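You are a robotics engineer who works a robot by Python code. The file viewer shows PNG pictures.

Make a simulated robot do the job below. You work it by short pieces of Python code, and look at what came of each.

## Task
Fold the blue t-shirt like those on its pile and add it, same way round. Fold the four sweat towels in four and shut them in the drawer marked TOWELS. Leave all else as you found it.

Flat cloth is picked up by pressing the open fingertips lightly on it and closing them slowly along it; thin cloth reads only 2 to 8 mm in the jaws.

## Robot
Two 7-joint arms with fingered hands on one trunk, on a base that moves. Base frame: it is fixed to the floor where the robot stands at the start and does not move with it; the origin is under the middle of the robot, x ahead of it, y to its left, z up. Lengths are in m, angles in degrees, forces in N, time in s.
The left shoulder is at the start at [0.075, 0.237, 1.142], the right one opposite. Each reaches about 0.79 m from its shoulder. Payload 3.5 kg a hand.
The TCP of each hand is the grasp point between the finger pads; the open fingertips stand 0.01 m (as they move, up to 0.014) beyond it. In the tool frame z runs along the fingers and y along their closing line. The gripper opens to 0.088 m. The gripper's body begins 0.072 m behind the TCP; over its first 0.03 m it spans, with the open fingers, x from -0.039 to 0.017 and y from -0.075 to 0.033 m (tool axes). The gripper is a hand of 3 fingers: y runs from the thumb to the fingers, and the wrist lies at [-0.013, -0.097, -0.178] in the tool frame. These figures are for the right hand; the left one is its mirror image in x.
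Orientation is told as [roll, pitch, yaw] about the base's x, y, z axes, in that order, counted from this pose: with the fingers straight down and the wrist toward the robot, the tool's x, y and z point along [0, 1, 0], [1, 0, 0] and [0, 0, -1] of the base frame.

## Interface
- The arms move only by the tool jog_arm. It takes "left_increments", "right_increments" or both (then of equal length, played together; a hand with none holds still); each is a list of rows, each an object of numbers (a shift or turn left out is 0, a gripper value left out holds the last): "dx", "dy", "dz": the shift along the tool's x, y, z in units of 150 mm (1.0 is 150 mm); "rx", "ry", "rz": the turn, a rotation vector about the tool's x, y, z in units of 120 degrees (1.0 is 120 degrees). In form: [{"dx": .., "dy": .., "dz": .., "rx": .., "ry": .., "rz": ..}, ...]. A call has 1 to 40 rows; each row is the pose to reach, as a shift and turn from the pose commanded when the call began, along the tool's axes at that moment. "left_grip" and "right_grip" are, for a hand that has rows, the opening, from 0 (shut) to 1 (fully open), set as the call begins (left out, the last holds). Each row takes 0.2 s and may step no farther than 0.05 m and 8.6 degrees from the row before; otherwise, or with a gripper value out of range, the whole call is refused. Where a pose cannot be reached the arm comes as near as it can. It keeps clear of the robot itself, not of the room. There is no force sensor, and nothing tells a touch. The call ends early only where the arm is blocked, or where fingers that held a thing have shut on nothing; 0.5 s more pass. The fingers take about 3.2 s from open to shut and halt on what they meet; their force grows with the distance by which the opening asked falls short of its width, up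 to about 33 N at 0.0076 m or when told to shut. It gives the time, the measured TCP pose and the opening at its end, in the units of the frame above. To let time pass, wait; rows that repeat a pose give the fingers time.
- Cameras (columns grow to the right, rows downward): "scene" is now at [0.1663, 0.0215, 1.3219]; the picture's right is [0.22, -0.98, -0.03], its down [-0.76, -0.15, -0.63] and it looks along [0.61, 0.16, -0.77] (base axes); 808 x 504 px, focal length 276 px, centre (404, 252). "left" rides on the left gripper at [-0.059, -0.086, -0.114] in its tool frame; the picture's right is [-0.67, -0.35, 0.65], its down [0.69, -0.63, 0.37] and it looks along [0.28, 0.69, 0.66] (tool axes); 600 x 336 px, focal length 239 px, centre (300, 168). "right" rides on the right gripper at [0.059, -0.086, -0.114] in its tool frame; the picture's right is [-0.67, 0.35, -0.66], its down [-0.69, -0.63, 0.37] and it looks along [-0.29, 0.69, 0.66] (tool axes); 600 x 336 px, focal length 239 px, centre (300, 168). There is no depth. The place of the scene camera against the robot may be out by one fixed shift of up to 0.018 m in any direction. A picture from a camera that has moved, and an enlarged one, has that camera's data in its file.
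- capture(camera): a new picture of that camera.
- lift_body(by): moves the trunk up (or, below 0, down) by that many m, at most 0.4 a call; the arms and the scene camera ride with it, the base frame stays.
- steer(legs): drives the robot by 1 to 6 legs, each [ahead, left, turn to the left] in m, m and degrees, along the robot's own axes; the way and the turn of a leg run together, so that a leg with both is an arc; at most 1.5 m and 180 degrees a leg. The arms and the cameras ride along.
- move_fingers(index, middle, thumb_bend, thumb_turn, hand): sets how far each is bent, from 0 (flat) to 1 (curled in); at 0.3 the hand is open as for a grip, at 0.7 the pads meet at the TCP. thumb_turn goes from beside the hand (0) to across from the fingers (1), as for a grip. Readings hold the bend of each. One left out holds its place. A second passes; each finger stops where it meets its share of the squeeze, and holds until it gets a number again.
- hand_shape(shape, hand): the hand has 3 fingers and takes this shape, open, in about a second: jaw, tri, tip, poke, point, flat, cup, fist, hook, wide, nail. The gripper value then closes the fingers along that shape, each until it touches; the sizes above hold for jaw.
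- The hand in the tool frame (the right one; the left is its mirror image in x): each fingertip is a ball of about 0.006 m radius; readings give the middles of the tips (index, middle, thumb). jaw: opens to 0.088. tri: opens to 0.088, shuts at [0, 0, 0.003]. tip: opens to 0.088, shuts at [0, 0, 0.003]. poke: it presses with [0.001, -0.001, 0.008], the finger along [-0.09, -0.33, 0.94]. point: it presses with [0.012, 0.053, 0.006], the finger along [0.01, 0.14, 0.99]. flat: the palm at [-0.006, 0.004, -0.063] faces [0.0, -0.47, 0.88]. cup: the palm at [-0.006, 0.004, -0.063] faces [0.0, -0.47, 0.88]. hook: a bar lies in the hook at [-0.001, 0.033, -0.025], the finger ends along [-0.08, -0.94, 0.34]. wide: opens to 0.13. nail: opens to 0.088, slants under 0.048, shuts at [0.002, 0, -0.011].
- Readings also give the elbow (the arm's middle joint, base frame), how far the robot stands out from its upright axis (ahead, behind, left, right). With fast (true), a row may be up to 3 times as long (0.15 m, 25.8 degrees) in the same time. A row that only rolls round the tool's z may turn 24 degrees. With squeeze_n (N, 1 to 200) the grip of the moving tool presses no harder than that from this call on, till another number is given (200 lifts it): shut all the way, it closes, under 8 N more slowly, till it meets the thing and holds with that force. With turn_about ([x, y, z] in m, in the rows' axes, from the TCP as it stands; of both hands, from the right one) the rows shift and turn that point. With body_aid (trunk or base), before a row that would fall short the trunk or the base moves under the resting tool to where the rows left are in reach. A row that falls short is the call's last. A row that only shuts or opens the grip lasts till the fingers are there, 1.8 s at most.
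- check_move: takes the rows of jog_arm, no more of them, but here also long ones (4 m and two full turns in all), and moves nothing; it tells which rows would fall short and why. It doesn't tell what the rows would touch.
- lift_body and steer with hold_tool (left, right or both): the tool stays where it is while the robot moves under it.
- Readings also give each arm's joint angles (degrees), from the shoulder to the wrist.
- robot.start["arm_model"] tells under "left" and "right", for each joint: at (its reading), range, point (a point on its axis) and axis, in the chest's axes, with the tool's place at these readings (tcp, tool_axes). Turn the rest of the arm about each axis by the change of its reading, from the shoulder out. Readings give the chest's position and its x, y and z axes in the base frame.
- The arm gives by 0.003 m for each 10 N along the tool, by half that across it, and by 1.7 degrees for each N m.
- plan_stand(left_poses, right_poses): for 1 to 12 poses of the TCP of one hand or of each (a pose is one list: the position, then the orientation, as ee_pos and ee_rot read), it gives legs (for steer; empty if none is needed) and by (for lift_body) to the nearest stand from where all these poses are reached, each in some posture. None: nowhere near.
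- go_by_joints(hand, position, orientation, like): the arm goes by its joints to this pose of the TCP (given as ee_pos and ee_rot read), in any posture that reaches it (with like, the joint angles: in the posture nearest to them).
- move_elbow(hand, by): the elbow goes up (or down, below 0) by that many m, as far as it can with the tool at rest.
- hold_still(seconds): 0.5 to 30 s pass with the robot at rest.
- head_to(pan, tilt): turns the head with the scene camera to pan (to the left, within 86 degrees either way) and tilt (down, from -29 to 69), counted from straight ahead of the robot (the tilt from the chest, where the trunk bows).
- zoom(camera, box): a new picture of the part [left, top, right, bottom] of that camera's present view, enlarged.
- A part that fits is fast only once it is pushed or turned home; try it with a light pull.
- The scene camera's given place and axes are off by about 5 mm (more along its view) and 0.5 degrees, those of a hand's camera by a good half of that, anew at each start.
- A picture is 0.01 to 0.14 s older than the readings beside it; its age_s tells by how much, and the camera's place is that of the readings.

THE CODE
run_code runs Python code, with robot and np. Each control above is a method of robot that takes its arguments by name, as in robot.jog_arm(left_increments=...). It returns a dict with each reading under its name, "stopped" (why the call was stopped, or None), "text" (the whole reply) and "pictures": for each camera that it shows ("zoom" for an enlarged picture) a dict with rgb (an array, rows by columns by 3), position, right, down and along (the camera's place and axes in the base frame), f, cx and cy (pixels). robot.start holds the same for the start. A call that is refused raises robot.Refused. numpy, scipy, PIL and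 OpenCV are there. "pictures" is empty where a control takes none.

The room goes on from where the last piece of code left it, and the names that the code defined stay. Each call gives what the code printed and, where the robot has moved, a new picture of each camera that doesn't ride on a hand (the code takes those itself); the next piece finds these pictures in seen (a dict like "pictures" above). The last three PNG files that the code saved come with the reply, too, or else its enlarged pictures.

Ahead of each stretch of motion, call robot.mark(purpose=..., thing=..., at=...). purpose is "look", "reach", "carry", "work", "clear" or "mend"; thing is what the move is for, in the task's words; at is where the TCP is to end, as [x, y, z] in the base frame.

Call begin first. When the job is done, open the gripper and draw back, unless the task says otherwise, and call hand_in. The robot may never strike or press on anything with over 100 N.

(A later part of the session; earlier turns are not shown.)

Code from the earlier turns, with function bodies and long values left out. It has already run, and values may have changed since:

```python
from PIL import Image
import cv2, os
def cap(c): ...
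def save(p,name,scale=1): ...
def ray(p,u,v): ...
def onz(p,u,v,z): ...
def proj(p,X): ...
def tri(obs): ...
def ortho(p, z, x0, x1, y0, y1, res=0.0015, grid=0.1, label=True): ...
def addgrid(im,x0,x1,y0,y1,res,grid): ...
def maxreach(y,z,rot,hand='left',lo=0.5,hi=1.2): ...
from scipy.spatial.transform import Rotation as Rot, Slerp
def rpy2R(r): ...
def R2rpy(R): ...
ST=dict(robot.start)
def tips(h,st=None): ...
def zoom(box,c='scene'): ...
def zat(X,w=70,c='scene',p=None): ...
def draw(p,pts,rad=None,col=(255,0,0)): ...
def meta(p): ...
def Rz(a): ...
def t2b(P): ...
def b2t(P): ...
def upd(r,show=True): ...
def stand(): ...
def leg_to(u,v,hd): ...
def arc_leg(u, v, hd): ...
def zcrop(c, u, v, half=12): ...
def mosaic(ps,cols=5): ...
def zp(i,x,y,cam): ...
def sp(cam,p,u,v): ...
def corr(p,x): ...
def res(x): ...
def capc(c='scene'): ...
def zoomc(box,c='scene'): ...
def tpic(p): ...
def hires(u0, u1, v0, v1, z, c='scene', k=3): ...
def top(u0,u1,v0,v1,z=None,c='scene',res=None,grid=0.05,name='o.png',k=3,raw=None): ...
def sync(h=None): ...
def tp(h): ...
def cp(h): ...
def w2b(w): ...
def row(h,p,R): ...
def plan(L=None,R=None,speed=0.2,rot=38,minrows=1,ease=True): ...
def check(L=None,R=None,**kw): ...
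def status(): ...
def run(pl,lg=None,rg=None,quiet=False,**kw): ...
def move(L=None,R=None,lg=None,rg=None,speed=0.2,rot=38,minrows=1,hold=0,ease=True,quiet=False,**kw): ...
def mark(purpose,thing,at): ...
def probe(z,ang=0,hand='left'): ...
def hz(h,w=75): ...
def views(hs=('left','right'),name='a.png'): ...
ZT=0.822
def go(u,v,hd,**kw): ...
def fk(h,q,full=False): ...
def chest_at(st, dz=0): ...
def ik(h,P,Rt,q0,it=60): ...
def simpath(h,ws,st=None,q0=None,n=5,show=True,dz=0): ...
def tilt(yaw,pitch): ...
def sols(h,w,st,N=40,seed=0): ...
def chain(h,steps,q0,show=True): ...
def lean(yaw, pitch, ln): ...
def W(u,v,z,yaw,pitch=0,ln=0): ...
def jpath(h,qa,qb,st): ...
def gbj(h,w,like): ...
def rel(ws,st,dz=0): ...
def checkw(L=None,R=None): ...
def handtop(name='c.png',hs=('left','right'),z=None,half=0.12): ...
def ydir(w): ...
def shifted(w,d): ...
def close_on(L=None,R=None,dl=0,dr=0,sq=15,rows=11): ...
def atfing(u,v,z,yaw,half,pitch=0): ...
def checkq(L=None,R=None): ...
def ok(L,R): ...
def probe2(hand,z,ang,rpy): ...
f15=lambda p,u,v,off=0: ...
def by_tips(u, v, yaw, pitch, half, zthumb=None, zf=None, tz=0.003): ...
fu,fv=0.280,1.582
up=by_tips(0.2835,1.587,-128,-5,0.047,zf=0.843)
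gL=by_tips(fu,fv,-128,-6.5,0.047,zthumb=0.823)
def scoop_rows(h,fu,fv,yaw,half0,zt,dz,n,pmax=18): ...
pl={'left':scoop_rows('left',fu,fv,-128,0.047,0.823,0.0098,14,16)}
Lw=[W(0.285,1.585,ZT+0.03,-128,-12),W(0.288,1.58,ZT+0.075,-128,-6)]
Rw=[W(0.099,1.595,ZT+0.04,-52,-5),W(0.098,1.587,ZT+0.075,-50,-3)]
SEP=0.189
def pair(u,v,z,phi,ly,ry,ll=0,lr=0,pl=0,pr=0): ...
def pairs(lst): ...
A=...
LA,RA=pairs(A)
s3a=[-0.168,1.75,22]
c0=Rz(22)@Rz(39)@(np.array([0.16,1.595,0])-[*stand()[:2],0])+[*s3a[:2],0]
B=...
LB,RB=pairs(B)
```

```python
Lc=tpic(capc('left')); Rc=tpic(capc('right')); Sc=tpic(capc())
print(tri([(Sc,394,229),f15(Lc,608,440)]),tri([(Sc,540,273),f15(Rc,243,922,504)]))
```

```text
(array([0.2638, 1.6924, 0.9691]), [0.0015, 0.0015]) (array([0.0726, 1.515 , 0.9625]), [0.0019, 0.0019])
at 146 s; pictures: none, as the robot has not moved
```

```python
mark('carry','blue t-shirt',[0.39,1.73,1.2])
s3a=[-0.168,1.70,22]
r=go(*s3a)
c0=(tp('left')+tp('right'))/2; print(c0)
B=[(0.37,1.84,1.21,136,-3,73,5,8),(0.44,1.78,1.21,160,14,87,10,17),(0.482,1.735,1.205,183,28,98,15,25)]
LB,RB=pairs(B)
if check(LB,RB,speed=0.12,rot=25):
    move(LB,RB,speed=0.12,rot=25)
    save(zoom([330,40,730,400]),'a.png',1.5)
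    save(np.vstack([cap('left')['rgb'],cap('right')['rgb']]),'c.png',1.5)
```

```text
left at [  0.2549   2.0012   1.2097  -0.1      0.     -20.8   ] err mm [0. 0. 0.] w 0.0 elbow [-0.056  2.189  1.275] [111.2, 67.1, -61.9, 97.0, 131.0, -90.4, 44.1]
right at [ 0.3273  1.8262  1.2105  0.      0.1    59.7   ] err mm [0. 0. 0.] w 0.0 elbow [0.296 1.535 1.185] [93.9, 41.9, -26.5, 95.8, 123.2, -131.7, 76.8]
t 149.1 stand [-0.1659  1.6972 22.6   ] chest [-0.1483  1.7064  1.1385] [-0.216, 0.239]
[ 0.2911  1.9137  1.2101 -0.05    0.05   19.45  ]
15 rows: every row is in reach
left at [  0.3884   1.73     1.2045  -6.9    -13.1     28.8   ] err mm [ 0.7 -0.1 -0.5] w 0.0 elbow [0.075 1.92  1.314] [134.3, 11.2, -78.2, 60.9, 105.0, -102.4, 119.5]
right at [  0.5793   1.7391   1.2051 -24.8      3.5     97.2   ] err mm [ 2.9 -0.9  0.1] w 0.0 elbow [0.276 1.575 1.25 ] [107.9, 34.8, -4.0, 20.5, 86.8, -112.9, -42.1]
t 154.6 stand [-0.166   1.6973 22.6   ] chest [-0.1466  1.7051  1.1379] [-0.216, 0.239]
at 155 s; pictures: scene, a.png, c.png
```

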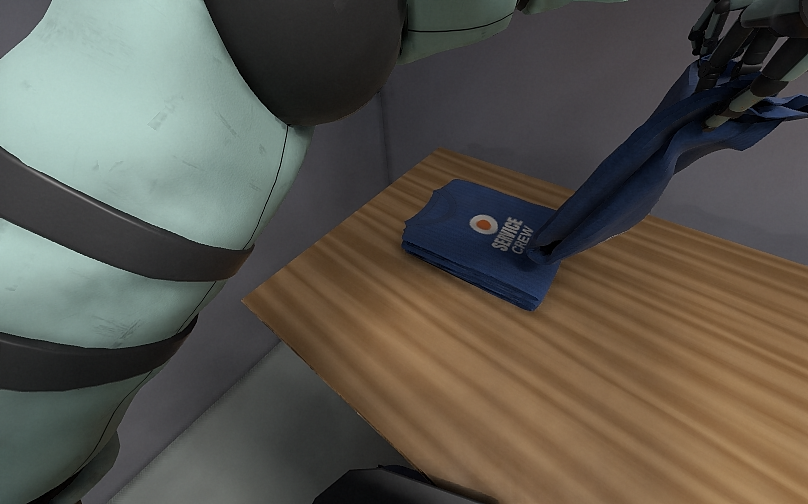

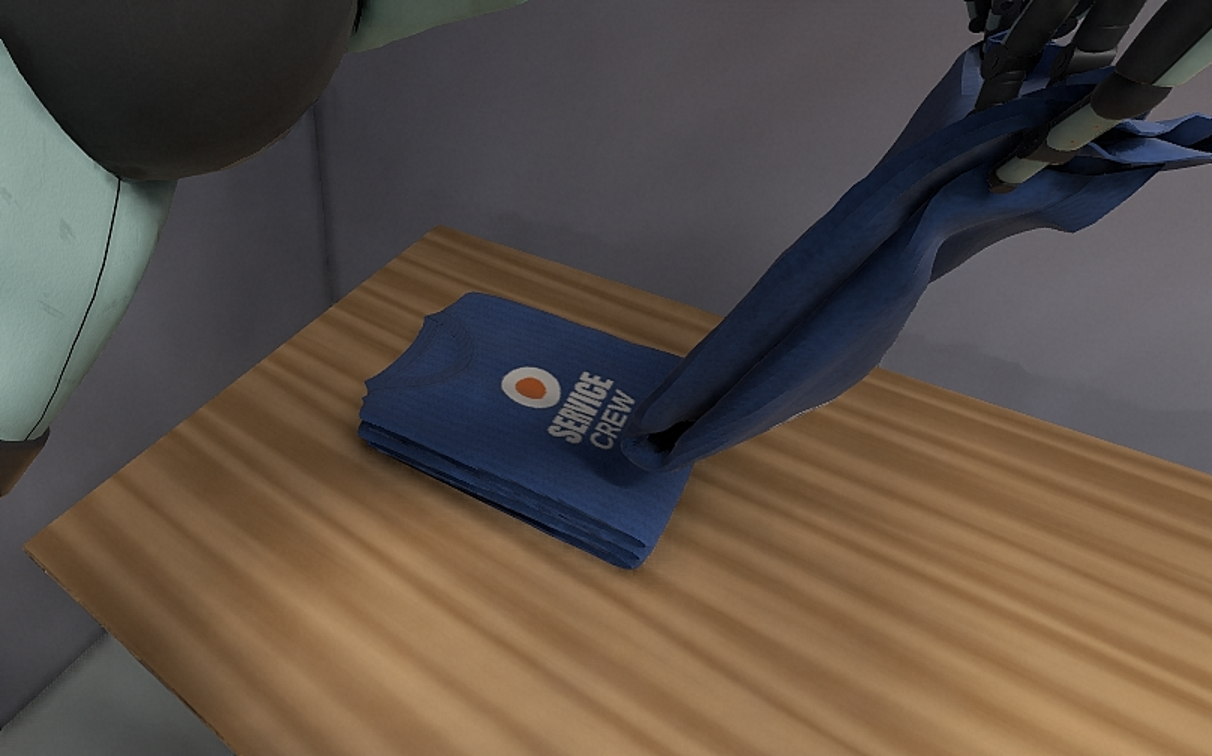

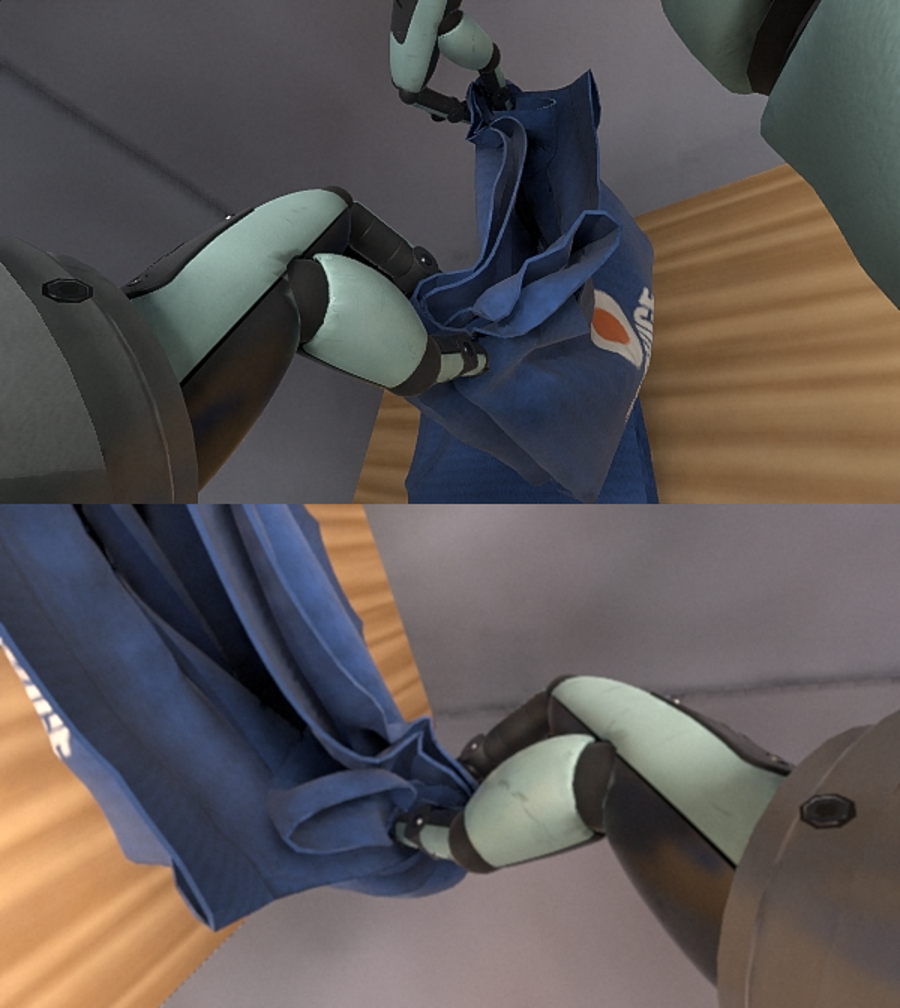

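```python
def vplane(p,u,v0,v1,z0,z1,res=0.0006,grid=0.05):
    zs=np.arange(z1,z0,-res); vs=np.arange(v1,v0,-res)
    Zz,V=np.meshgrid(zs,vs,indexing='ij'); P=np.stack([np.full_like(V,u),V,Zz],-1)
    uv=proj(p,P).astype(np.float32)
    im=cv2.remap(np.ascontiguousarray(p['rgb']),uv[...,0]-0.5,uv[...,1]-0.5,cv2.INTER_CUBIC)
    return addgrid(im,z0,z1,v0,v1,res,grid)
def gam(im,g=0.6): return (255*(im/255.)**g).astype(np.uint8)
Zc=tpic(zoomc([380,20,808,330]))
save(gam(vplane(Zc,0.352,1.55,2.15,0.8,1.27)),'a.png')
Lc=tpic(capc('left')); Sc=tpic(capc())
print(tri([(Sc,545,264),f15(Lc,590,500)]))
print(Sc['position'])
```

```text
(array([0.3703, 1.795 , 0.936 ]), [0.0002, 0.0002])
[-0.0157  1.7918  1.3294]
at 155 s; pictures: a.png
```

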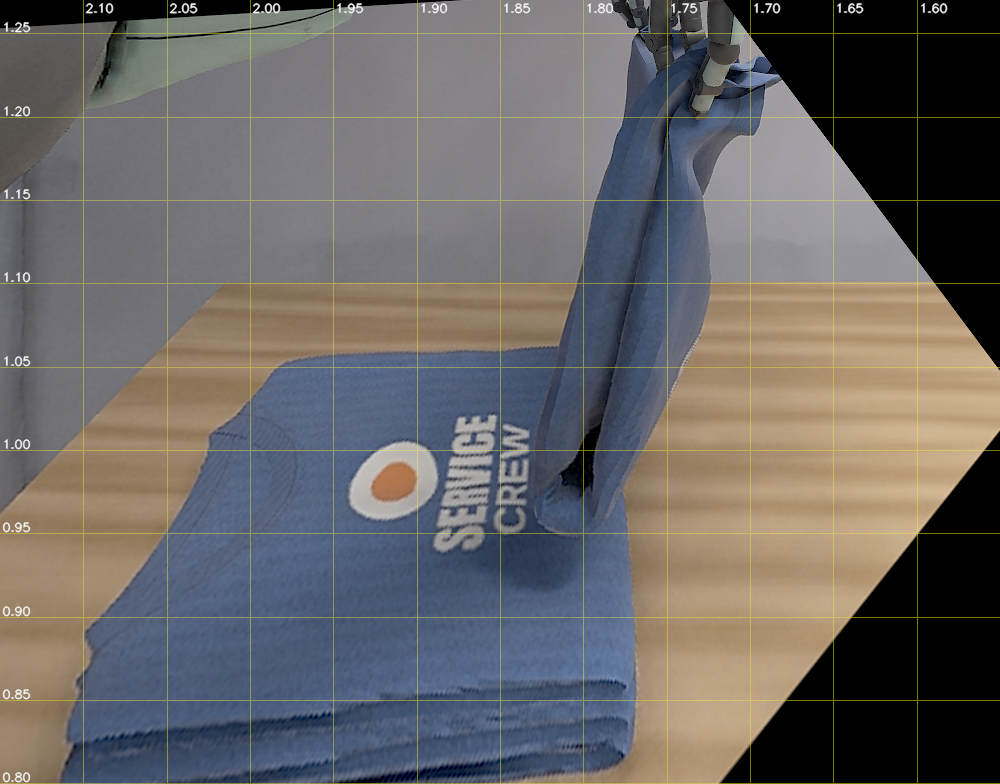

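```python
LB,RB=pairs([(0.474,1.725,1.157,183,30,100,13,24)])
if check(LB,RB,speed=0.08):
    mark('carry','blue t-shirt',LB[-1])
    move(LB,RB,speed=0.08)
    Zc=tpic(zoomc([380,20,808,330]))
    save(gam(vplane(Zc,0.352,1.55,2.15,0.8,1.27)),'a.png')
    Q=top(0.25,0.7,1.6,2.2,z=0.875,name='b.png',k=5,res=0.0006); save(gam(np.array(Image.open('b.png'))),'b.png')
    save(gam(np.vstack([cap('left')['rgb'],cap('right')['rgb']]),0.8),'c.png',1.5)
```

```text
5 rows: every row is in reach
left at [  0.3799   1.719    1.1574  -6.7    -11.4     30.5   ] err mm [ 0.3 -1.   0.4] w 0.0 elbow [0.087 1.92  1.291] [129.8, 9.2, -77.5, 65.3, 102.8, -105.6, 127.5]
right at [  0.5692   1.7302   1.1565 -23.6      4.      98.9   ] err mm [ 0.8  0.3 -0.5] w 0.0 elbow [0.295 1.555 1.173] [92.4, 35.1, -0.8, 43.2, 94.1, -121.8, -31.1]
t 157.0 stand [-0.166   1.6973 22.6   ] chest [-0.1469  1.7047  1.1387] [-0.216, 0.239]
at 157 s; pictures: scene, a.png, b.png, c.png
```

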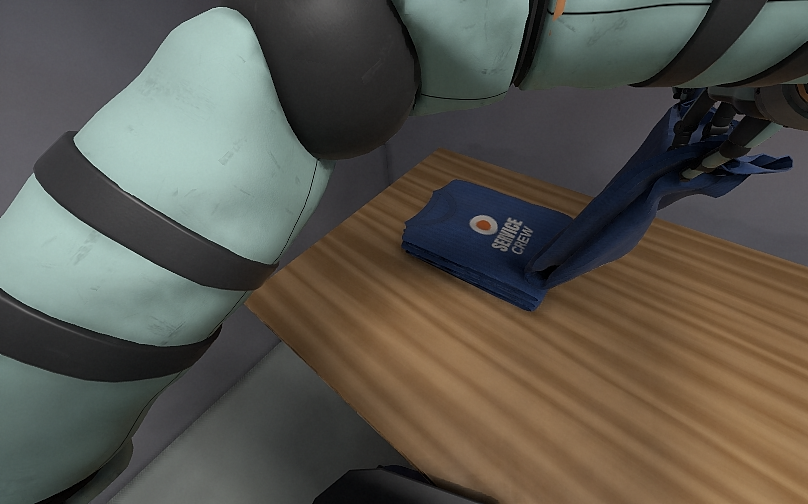

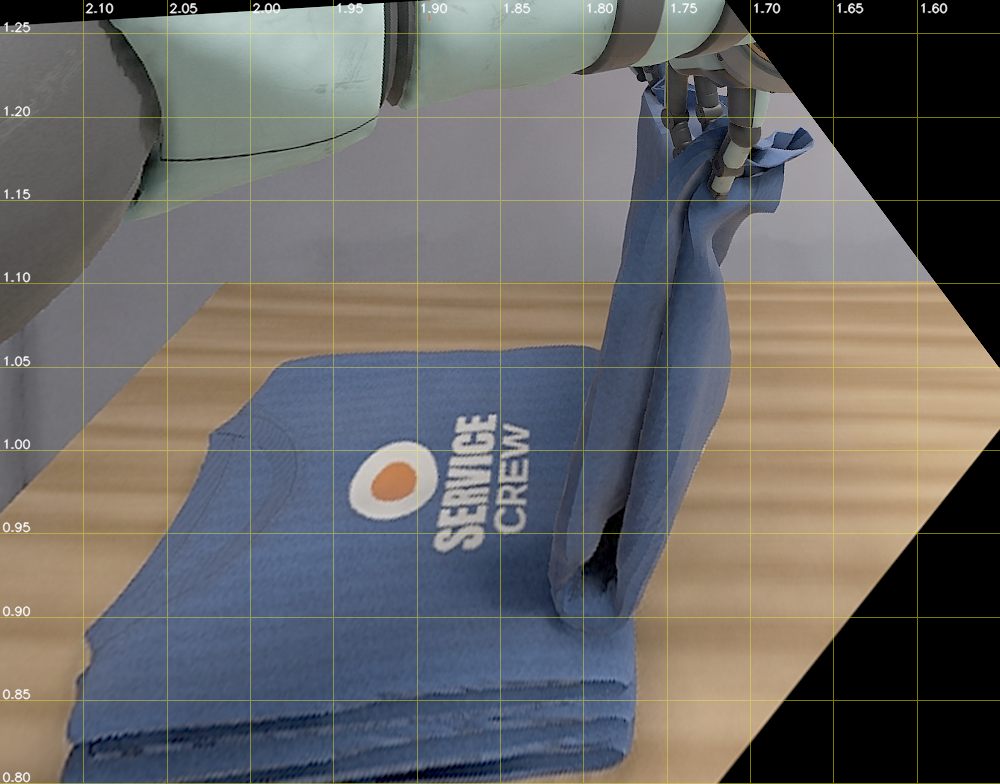

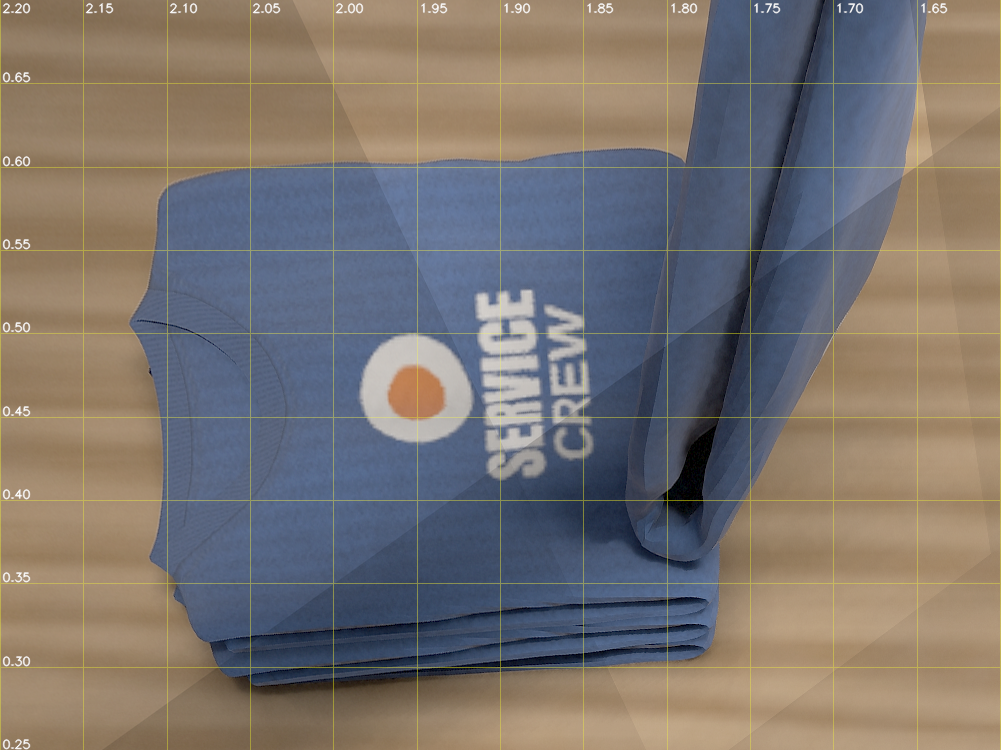

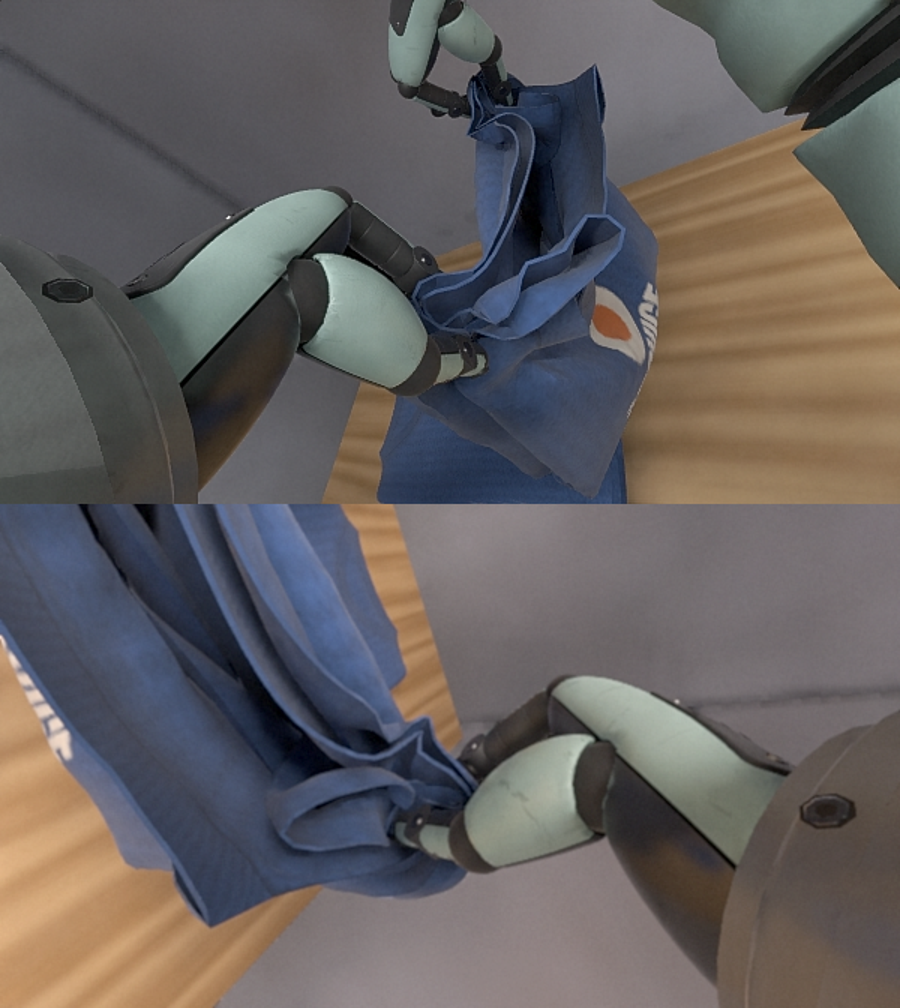

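```python
LB,RB=pairs([(0.464,1.727,1.155,183,30,100,12,23),(0.463,1.735,1.144,183,30,100,12,23)])
if check(LB,RB,speed=0.05):
    mark('carry','blue t-shirt',[0.37,1.86,1.144])
    move(LB,RB,speed=0.05,quiet=True)
    s=stand(); r=go(s[0]-0.002,s[1]+0.125,s[2])
    Zc=tpic(zoomc([380,20,808,400]))
    save(gam(vplane(Zc,0.345,1.6,2.2,0.8,1.27)),'a.png')
    save(gam(ortho(Zc,0.875,0.25,0.7,1.6,2.2,0.0006,0.05)),'b.png')
    save(gam(np.vstack([cap('left')['rgb'],cap('right')['rgb']]),0.8),'c.png',1.5)
```

```text
4 rows: every row is in reach
left at [  0.3672   1.8546   1.144   -6.2    -10.3     30.4   ] err mm [0. 0. 0.] w 0.0 elbow [0.086 2.061 1.291] [128.6, 12.0, -78.3, 71.3, 103.9, -106.2, 130.5]
right at [  0.5572   1.8653   1.1432 -22.9      3.8     99.4   ] err mm [0. 0. 0.] w 0.0 elbow [0.294 1.68  1.154] [89.1, 34.1, -0.8, 48.7, 95.9, -123.1, -27.3]
t 160.5 stand [-0.1731  1.8239 22.5   ] chest [-0.1482  1.8304  1.1387] [-0.216, 0.238]
at 161 s; pictures: scene, a.png, b.png, c.png
```

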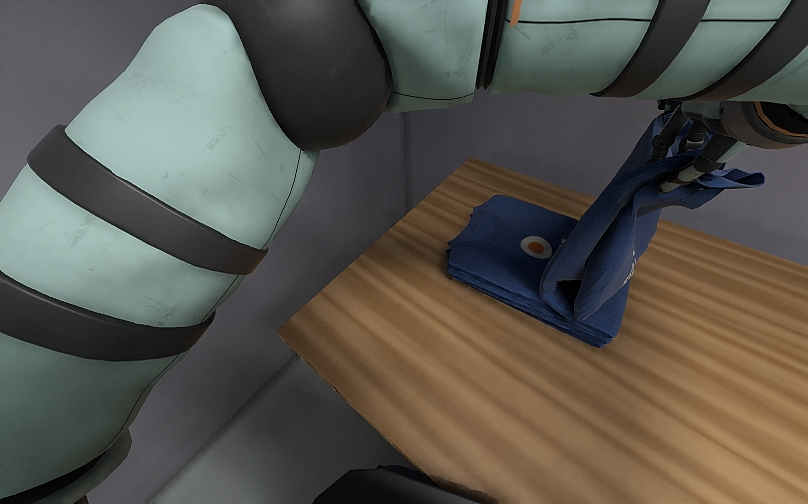

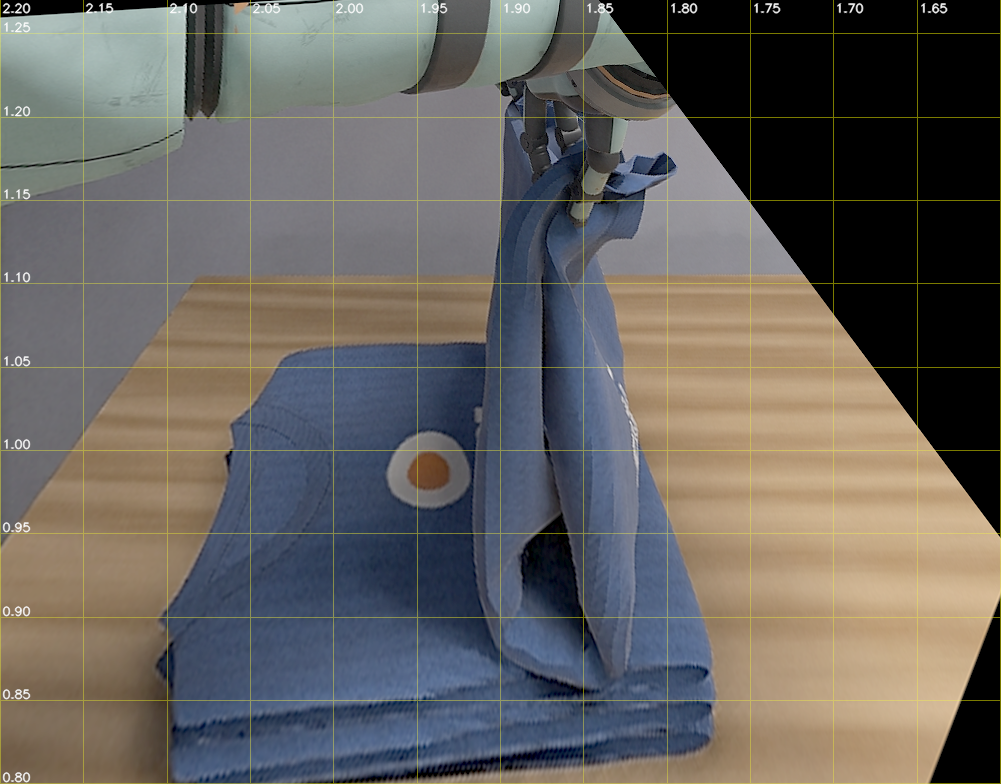

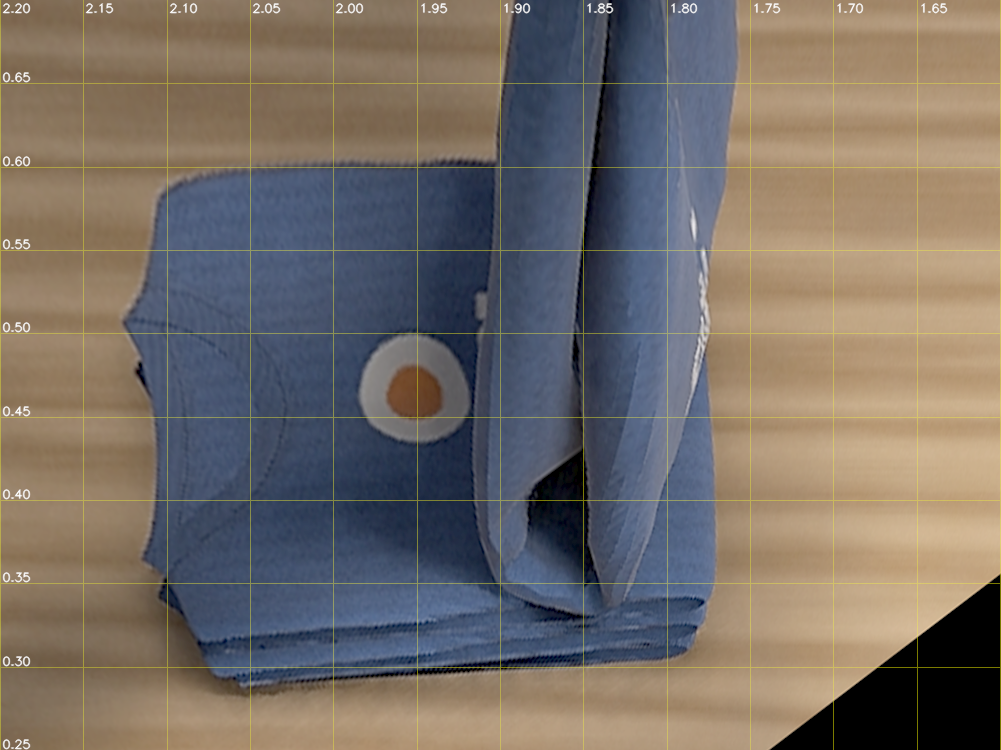

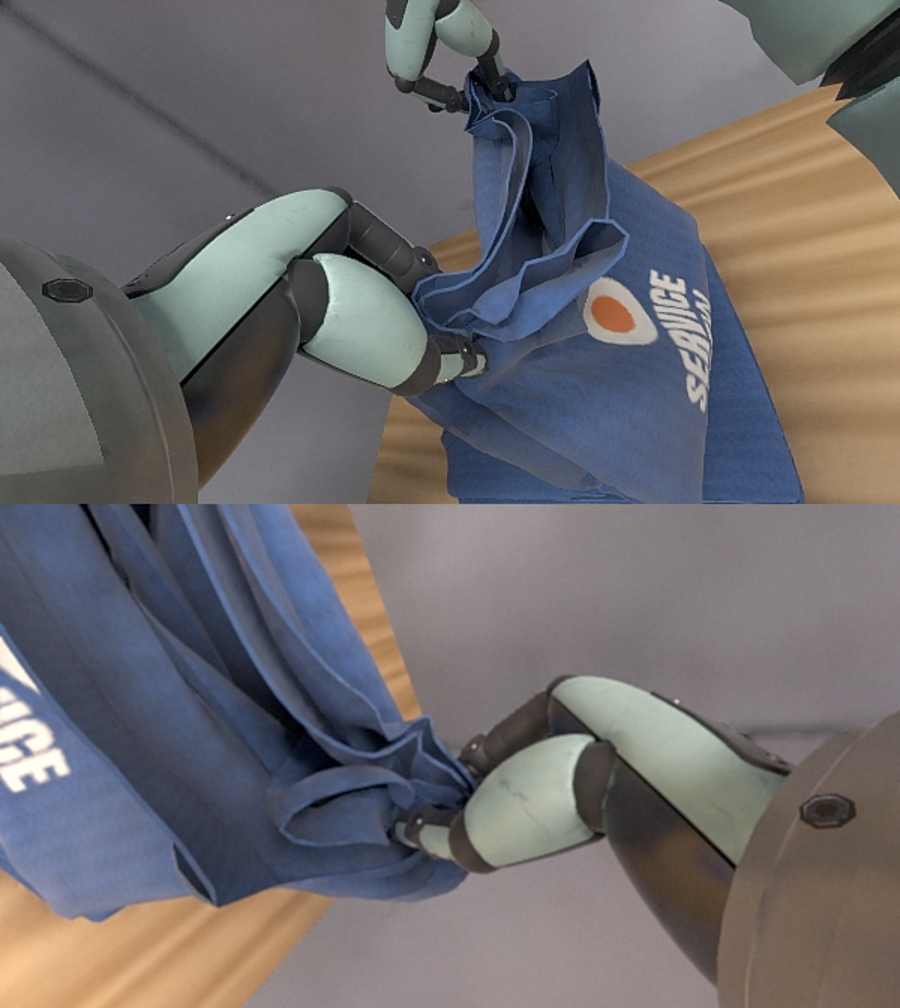

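```python
c=(tp('left')+tp('right'))/2
LB,RB=pairs([(0.466,c[1]-0.01,1.172,183,28,98,13,24)])
if check(LB,RB,speed=0.06):
    mark('mend','blue t-shirt',[0.37,1.74,1.172])
    move(LB,RB,speed=0.06,quiet=True)
    s=stand(); r=go(-0.167,s[1]-0.105,s[2])
    Zc=tpic(zoomc([380,20,808,400]))
    save(gam(vplane(Zc,0.352,1.6,2.2,0.8,1.27)),'a.png')
    save(gam(np.vstack([cap('left')['rgb'],cap('right')['rgb']]),0.8),'c.png',1.5)
```

```text
4 rows: every row is in reach
left at [  0.3778   1.7404   1.1717  -6.1    -11.4     28.8   ] err mm [0. 0. 0.] w 0.0 elbow [0.088 1.946 1.299] [130.6, 11.0, -76.3, 67.0, 104.1, -106.4, 126.1]
right at [  0.5663   1.7491   1.1721 -23.8      3.1     97.5   ] err mm [0. 0. 0.] w 0.0 elbow [0.3   1.572 1.175] [92.6, 35.6, -0.8, 46.3, 95.8, -123.8, -26.3]
t 164.5 stand [-0.1591  1.7145 22.7   ] chest [-0.142   1.7237  1.1387] [-0.216, 0.238]
at 167 s; pictures: scene, a.png, c.png
```

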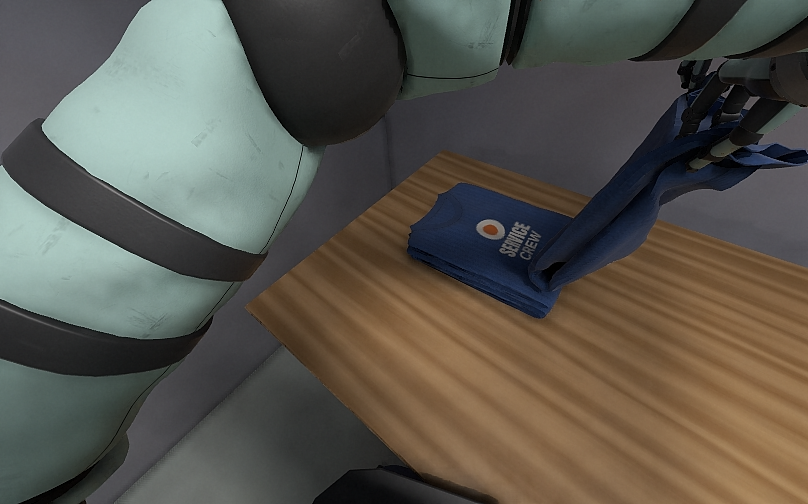

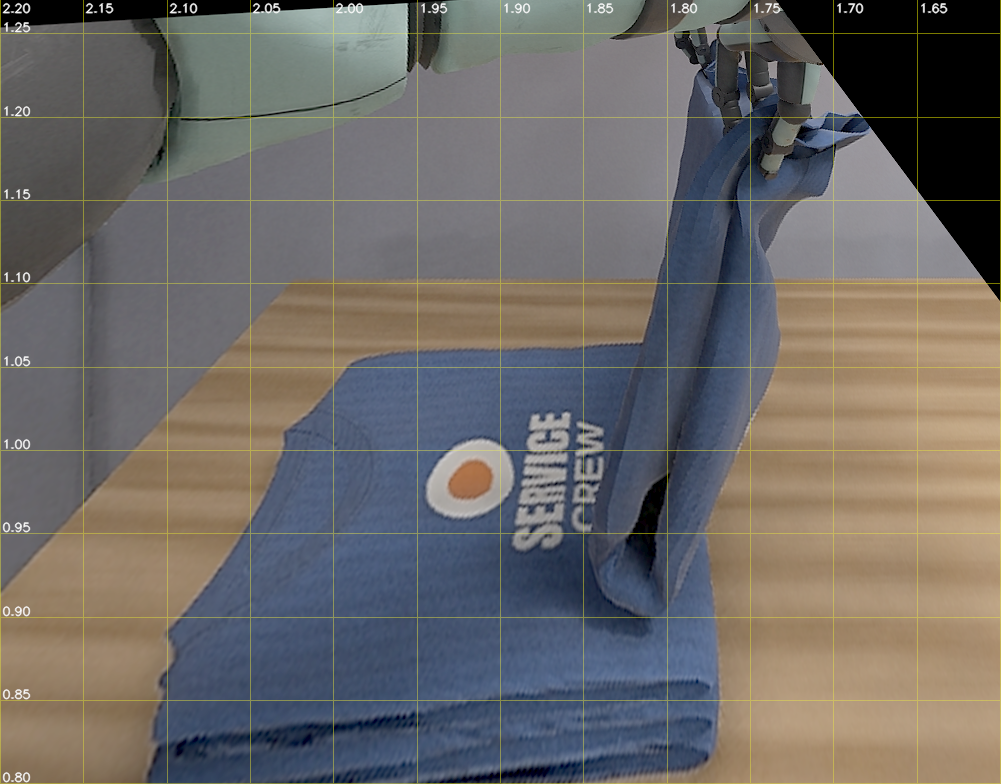

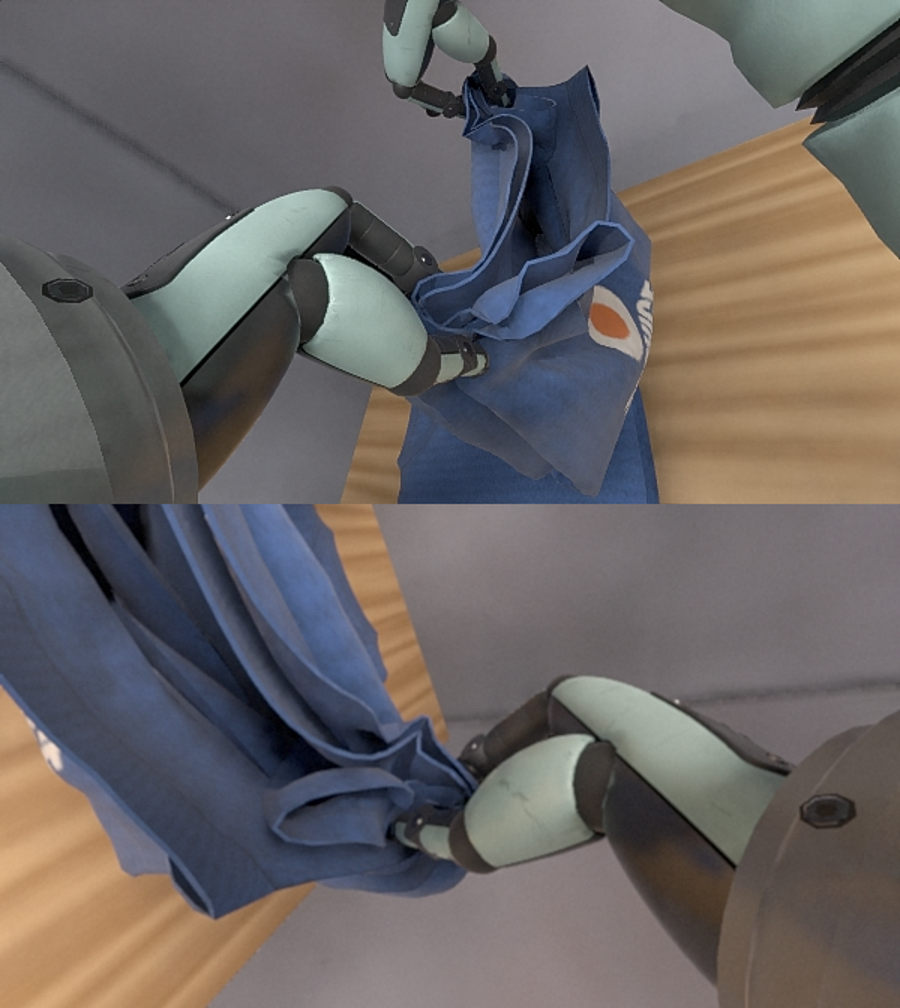

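```python
P=[(0.467,1.725,1.178,183,27,97,14,24),(0.467,1.706,1.170,183,26,97,14,24),(0.467,1.712,1.150,183,27,98,13,24),(0.467,1.755,1.133,183,29,99,12,24),(0.466,1.80,1.105,183,30,100,11,25),(0.465,1.83,1.08,183,30,100,10,26)]
LB,RB=pairs(P)
if check(LB,RB,speed=0.07):
    mark('carry','blue t-shirt',LB[-1])
    move(LB,RB,speed=0.07)
    Zc=tpic(zoomc([380,20,808,400]))
    save(gam(vplane(Zc,0.342,1.6,2.2,0.8,1.27)),'a.png')
    save(gam(np.vstack([cap('left')['rgb'],cap('right')['rgb']]),0.8),'c.png',1.5)
```

```text
16 rows: left hand would fall short: row 3, 4, 5 (row 3: the arm would meet the robot's body; short by 0.013 m and 1.0 degrees; another posture of the arm reaches the last pose; with body_aid the robot looks for a place from which the rows are in reach)
at 167 s; pictures: scene
```

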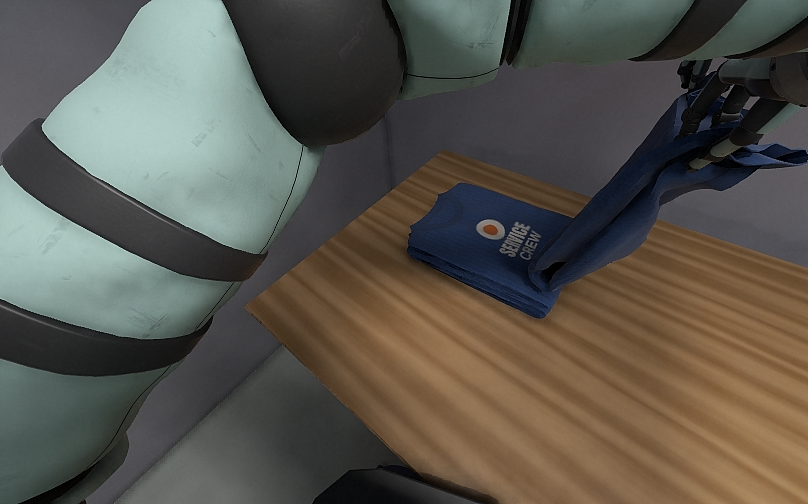

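```python
for ly,ll in ((18,16),(12,16),(10,22),(5,20)):
    P=[(0.467,1.725,1.178,183,(28+ly)/2,97,ll,24),(0.467,1.706,1.170,183,ly,97,ll,24),(0.467,1.712,1.150,183,ly+2,98,ll,24),(0.467,1.755,1.133,183,26,99,13,24),(0.466,1.80,1.105,183,30,100,11,25),(0.465,1.83,1.08,183,30,100,10,26)]
    LB,RB=pairs(P)
    if check(LB,RB,speed=0.07):
        print(ly,ll)
        mark('carry','blue t-shirt',LB[-1])
        move(LB,RB,speed=0.07)
        Zc=tpic(zoomc([380,20,808,400]))
        save(gam(vplane(Zc,0.342,1.6,2.2,0.8,1.27)),'a.png')
        save(gam(np.vstack([cap('left')['rgb'],cap('right')['rgb']]),0.8),'c.png',1.5)
        break
```

```text
16 rows: every row is in reach
18 16
left at [ 0.3706  1.8241  1.0802 -5.1    -8.5    30.4   ] err mm [ 0.  -0.9  0.2] w 0.0 elbow [0.103 2.035 1.233] [112.9, 21.4, -73.9, 86.0, 94.4, -110.7, 133.0]
right at [  0.5588   1.8353   1.0798 -25.4      4.4     99.    ] err mm [-0.5  0.3 -0.2] w 0.0 elbow [0.291 1.608 1.115] [84.4, 26.1, -5.3, 50.9, 83.8, -107.8, -32.6]
t 171.7 stand [-0.1591  1.7148 22.7   ] chest [-0.1423  1.7255  1.1387] [-0.216, 0.238]
at 172 s; pictures: scene, a.png, c.png
```

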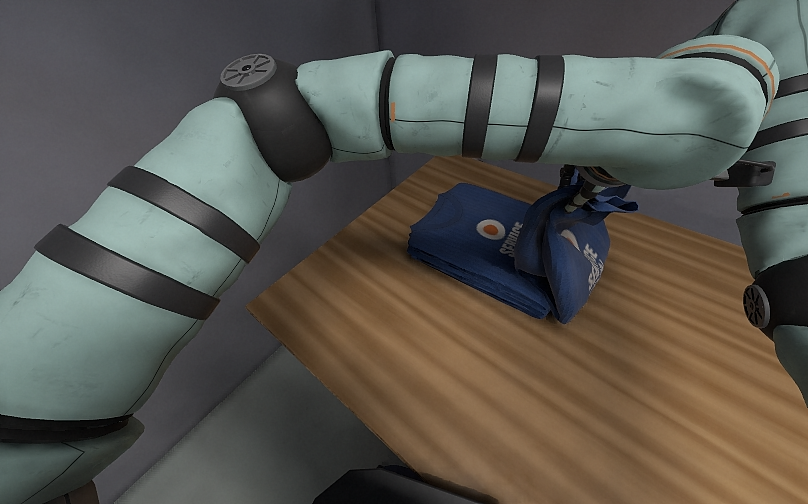

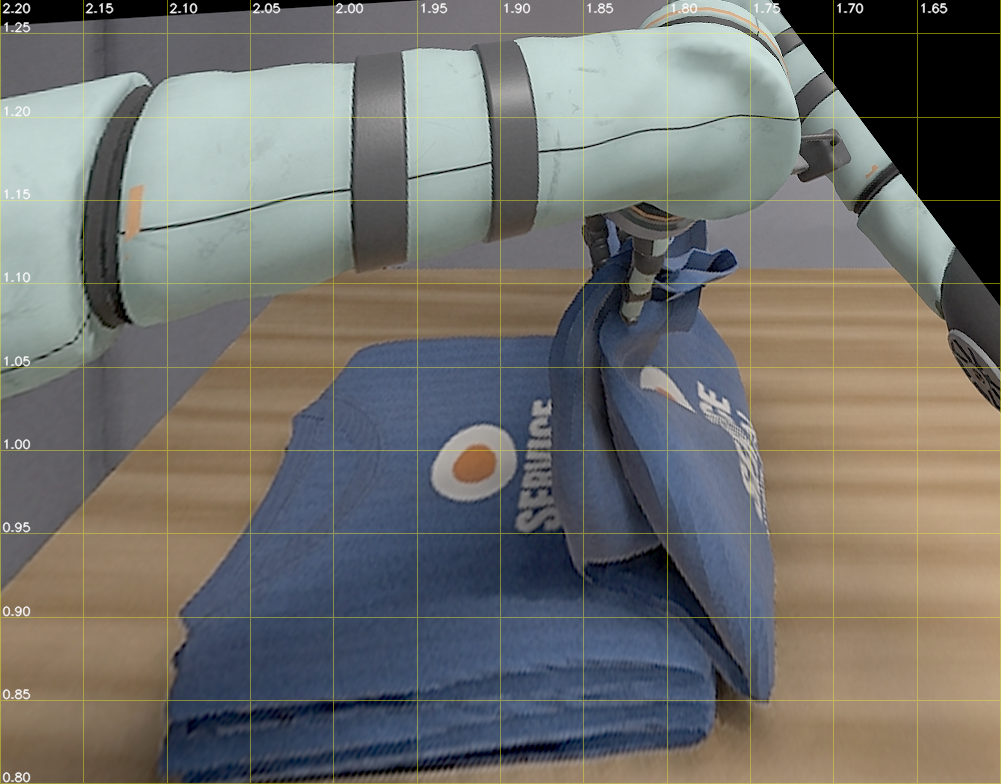

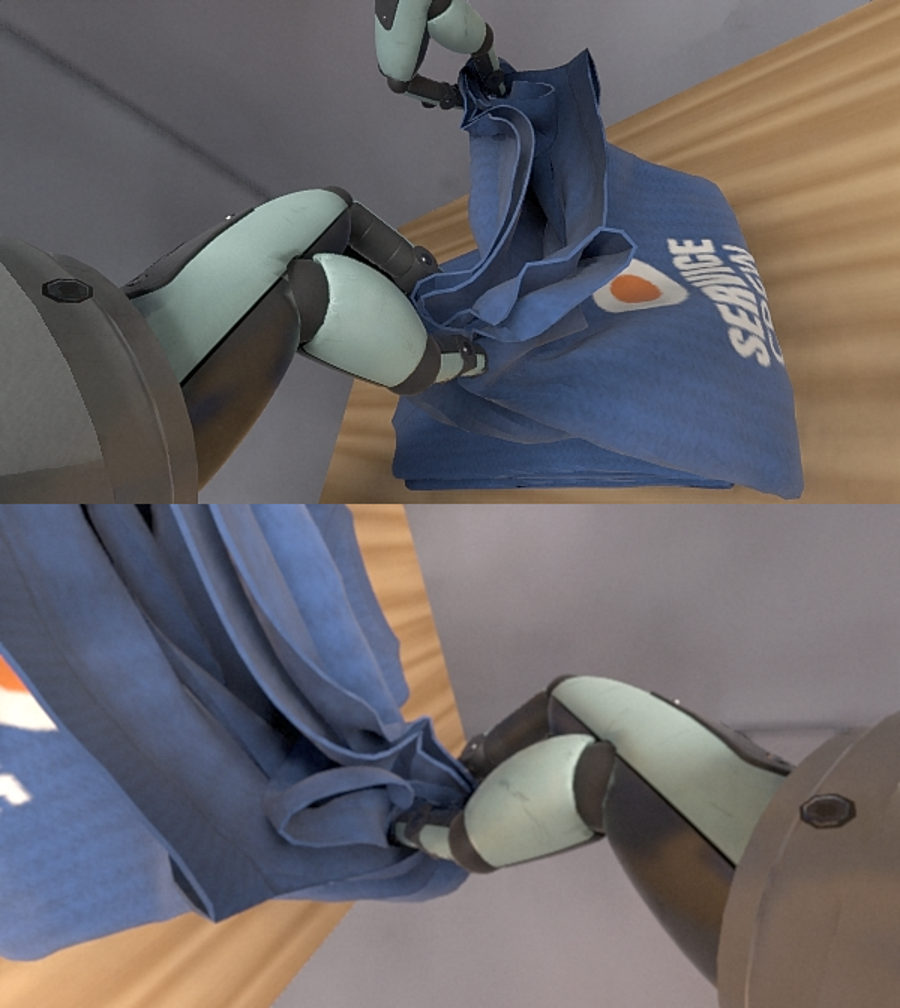

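```python
LB,RB=pairs([(0.463,1.848,1.03,183,32,101,9,27)])
if check(LB,RB,speed=0.07):
    mark('carry','blue t-shirt',[0.365,1.96,1.03])
    move(LB,RB,speed=0.07,quiet=True)
    s=stand(); r=go(s[0]-0.004,s[1]+0.105,s[2])
    Zc=tpic(zoomc([380,60,808,440]))
    save(gam(vplane(Zc,0.342,1.65,2.25,0.8,1.2)),'a.png')
    save(gam(np.vstack([cap('left')['rgb'],cap('right')['rgb']]),0.8),'c.png',1.5)
```

```text
5 rows: every row is in reach
left at [ 0.3651  1.9494  1.0294 -5.     -7.5    32.5   ] err mm [0. 0. 0.] w 0.0 elbow [0.101 2.154 1.206] [108.0, 22.5, -77.3, 89.0, 90.0, -108.8, 136.2]
right at [  0.5529   1.9596   1.0298 -26.6      5.3     99.8   ] err mm [0. 0. 0.] w 0.0 elbow [0.281 1.715 1.084] [79.4, 23.4, -7.3, 52.7, 79.1, -100.8, -36.9]
t 175.2 stand [-0.1633  1.8239 22.6   ] chest [-0.1463  1.8322  1.1386] [-0.216, 0.238]
at 176 s; pictures: scene, a.png, c.png
```

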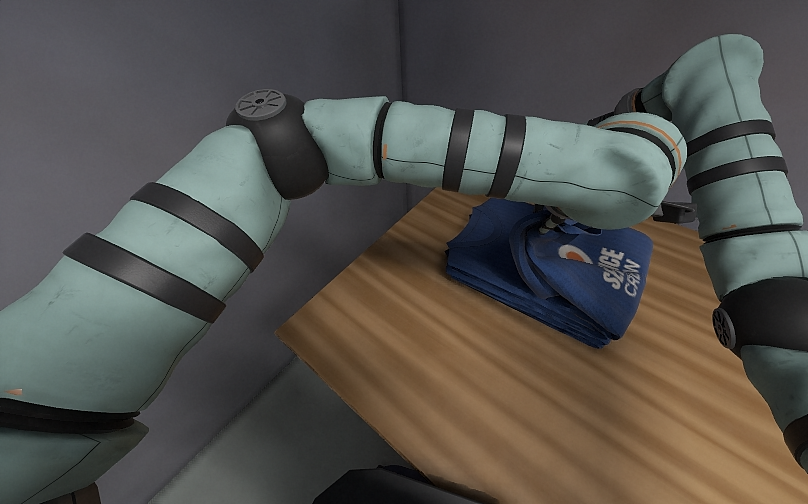

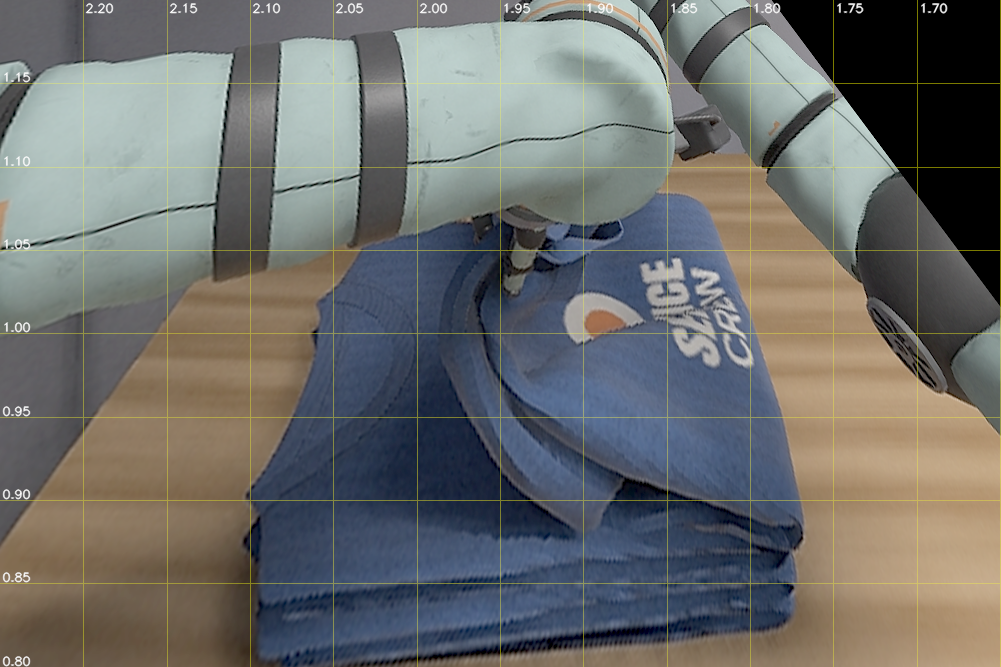

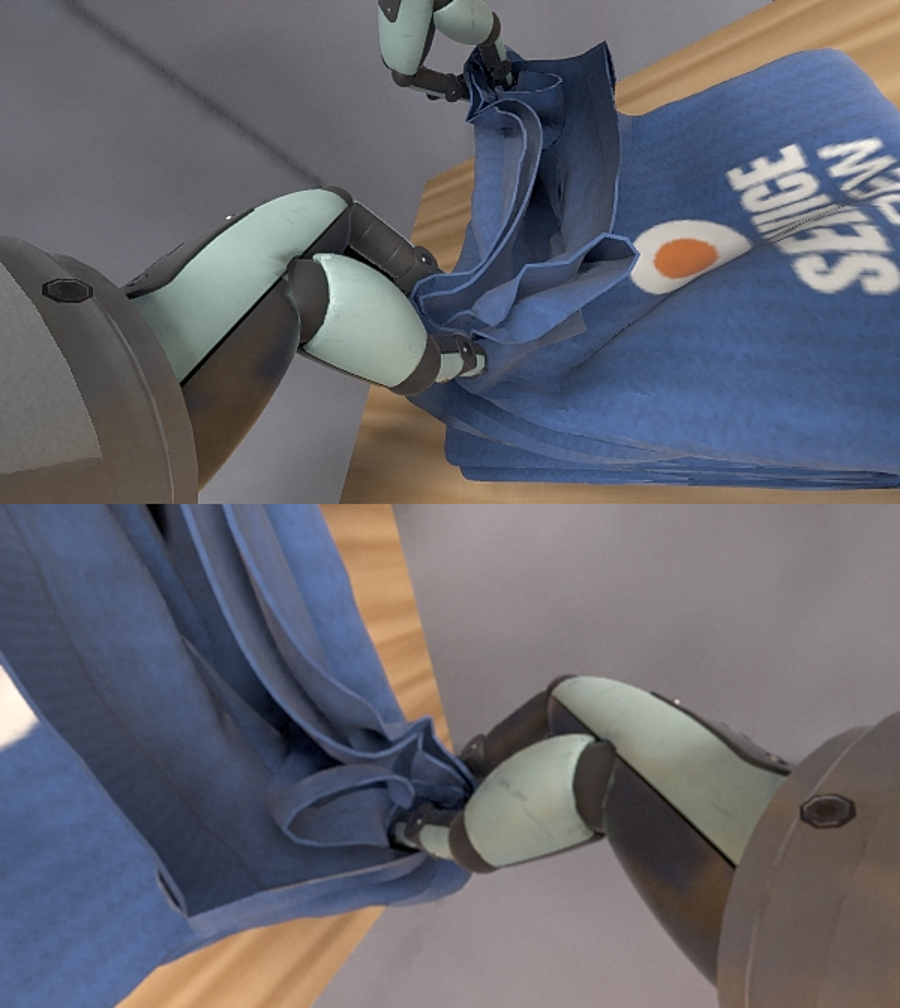

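```python
def tiltu(w,a):
    # lean the fingers toward -v by a degrees
    R=Rot.from_euler('x',-a,degrees=True).as_matrix()@rpy2R(w[3:6]); return list(w[:3])+list(R2rpy(R))
print(rpy2R(tiltu([0,0,0,0,0,0],20)[3:])[:,2])
L1,R1=pairs([(0.459,1.975,0.965,183,33,101,8,28)])
check(L1,R1,speed=0.07)
for sv,hd in ((1.90,22.6),(1.93,22.6),(1.93,27),(1.96,24),(1.96,27)):
  for tl in (0,15,25):
    st=[-0.163,sv,hd]
    L2,R2=pairs([(0.455,2.04,0.95,183,35,103,6,27),(0.453,2.062,0.918,183,38,106,4,26)])
    L2=[tiltu(L2[0],tl*0.6),tiltu(L2[1],tl)]; R2=[tiltu(R2[0],tl*0.6),tiltu(R2[1],tl)]
    print(sv,hd,tl,checkq(L1+rel(L2,st),R1+rel(R2,st)))
```

```text
[ 0.     -0.342  -0.9397]
7 rows: every row is in reach
1.9 22.6 0 every row is in reach
1.9 22.6 15 right hand would fall short: row 3 (row 3: the arm is stretched; short by 0.005 m and 1.0 degrees; the last pose is in reach 
1.9 22.6 25 right hand would fall short: row 3 (row 3: the arm is stretched; short by 0.023 m and 7.0 degrees; the last pose is in reach 
1.93 22.6 0 every row is in reach
1.93 22.6 15 every row is in reach
1.93 22.6 25 right hand would fall short: row 3 (row 3: the arm is stretched; short by 0.007 m and 2.0 degrees; the last pose is in reach 
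1.93 27 0 every row is in reach
1.93 27 15 every row is in reach
1.93 27 25 every row is in reach
1.96 24 0 every row is in reach
1.96 24 15 every row is in reach
1.96 24 25 every row is in reach
1.96 27 0 every row is in reach
1.96 27 15 every row is in reach
1.96 27 25 every row is in reach
at 176 s; pictures: scene
```

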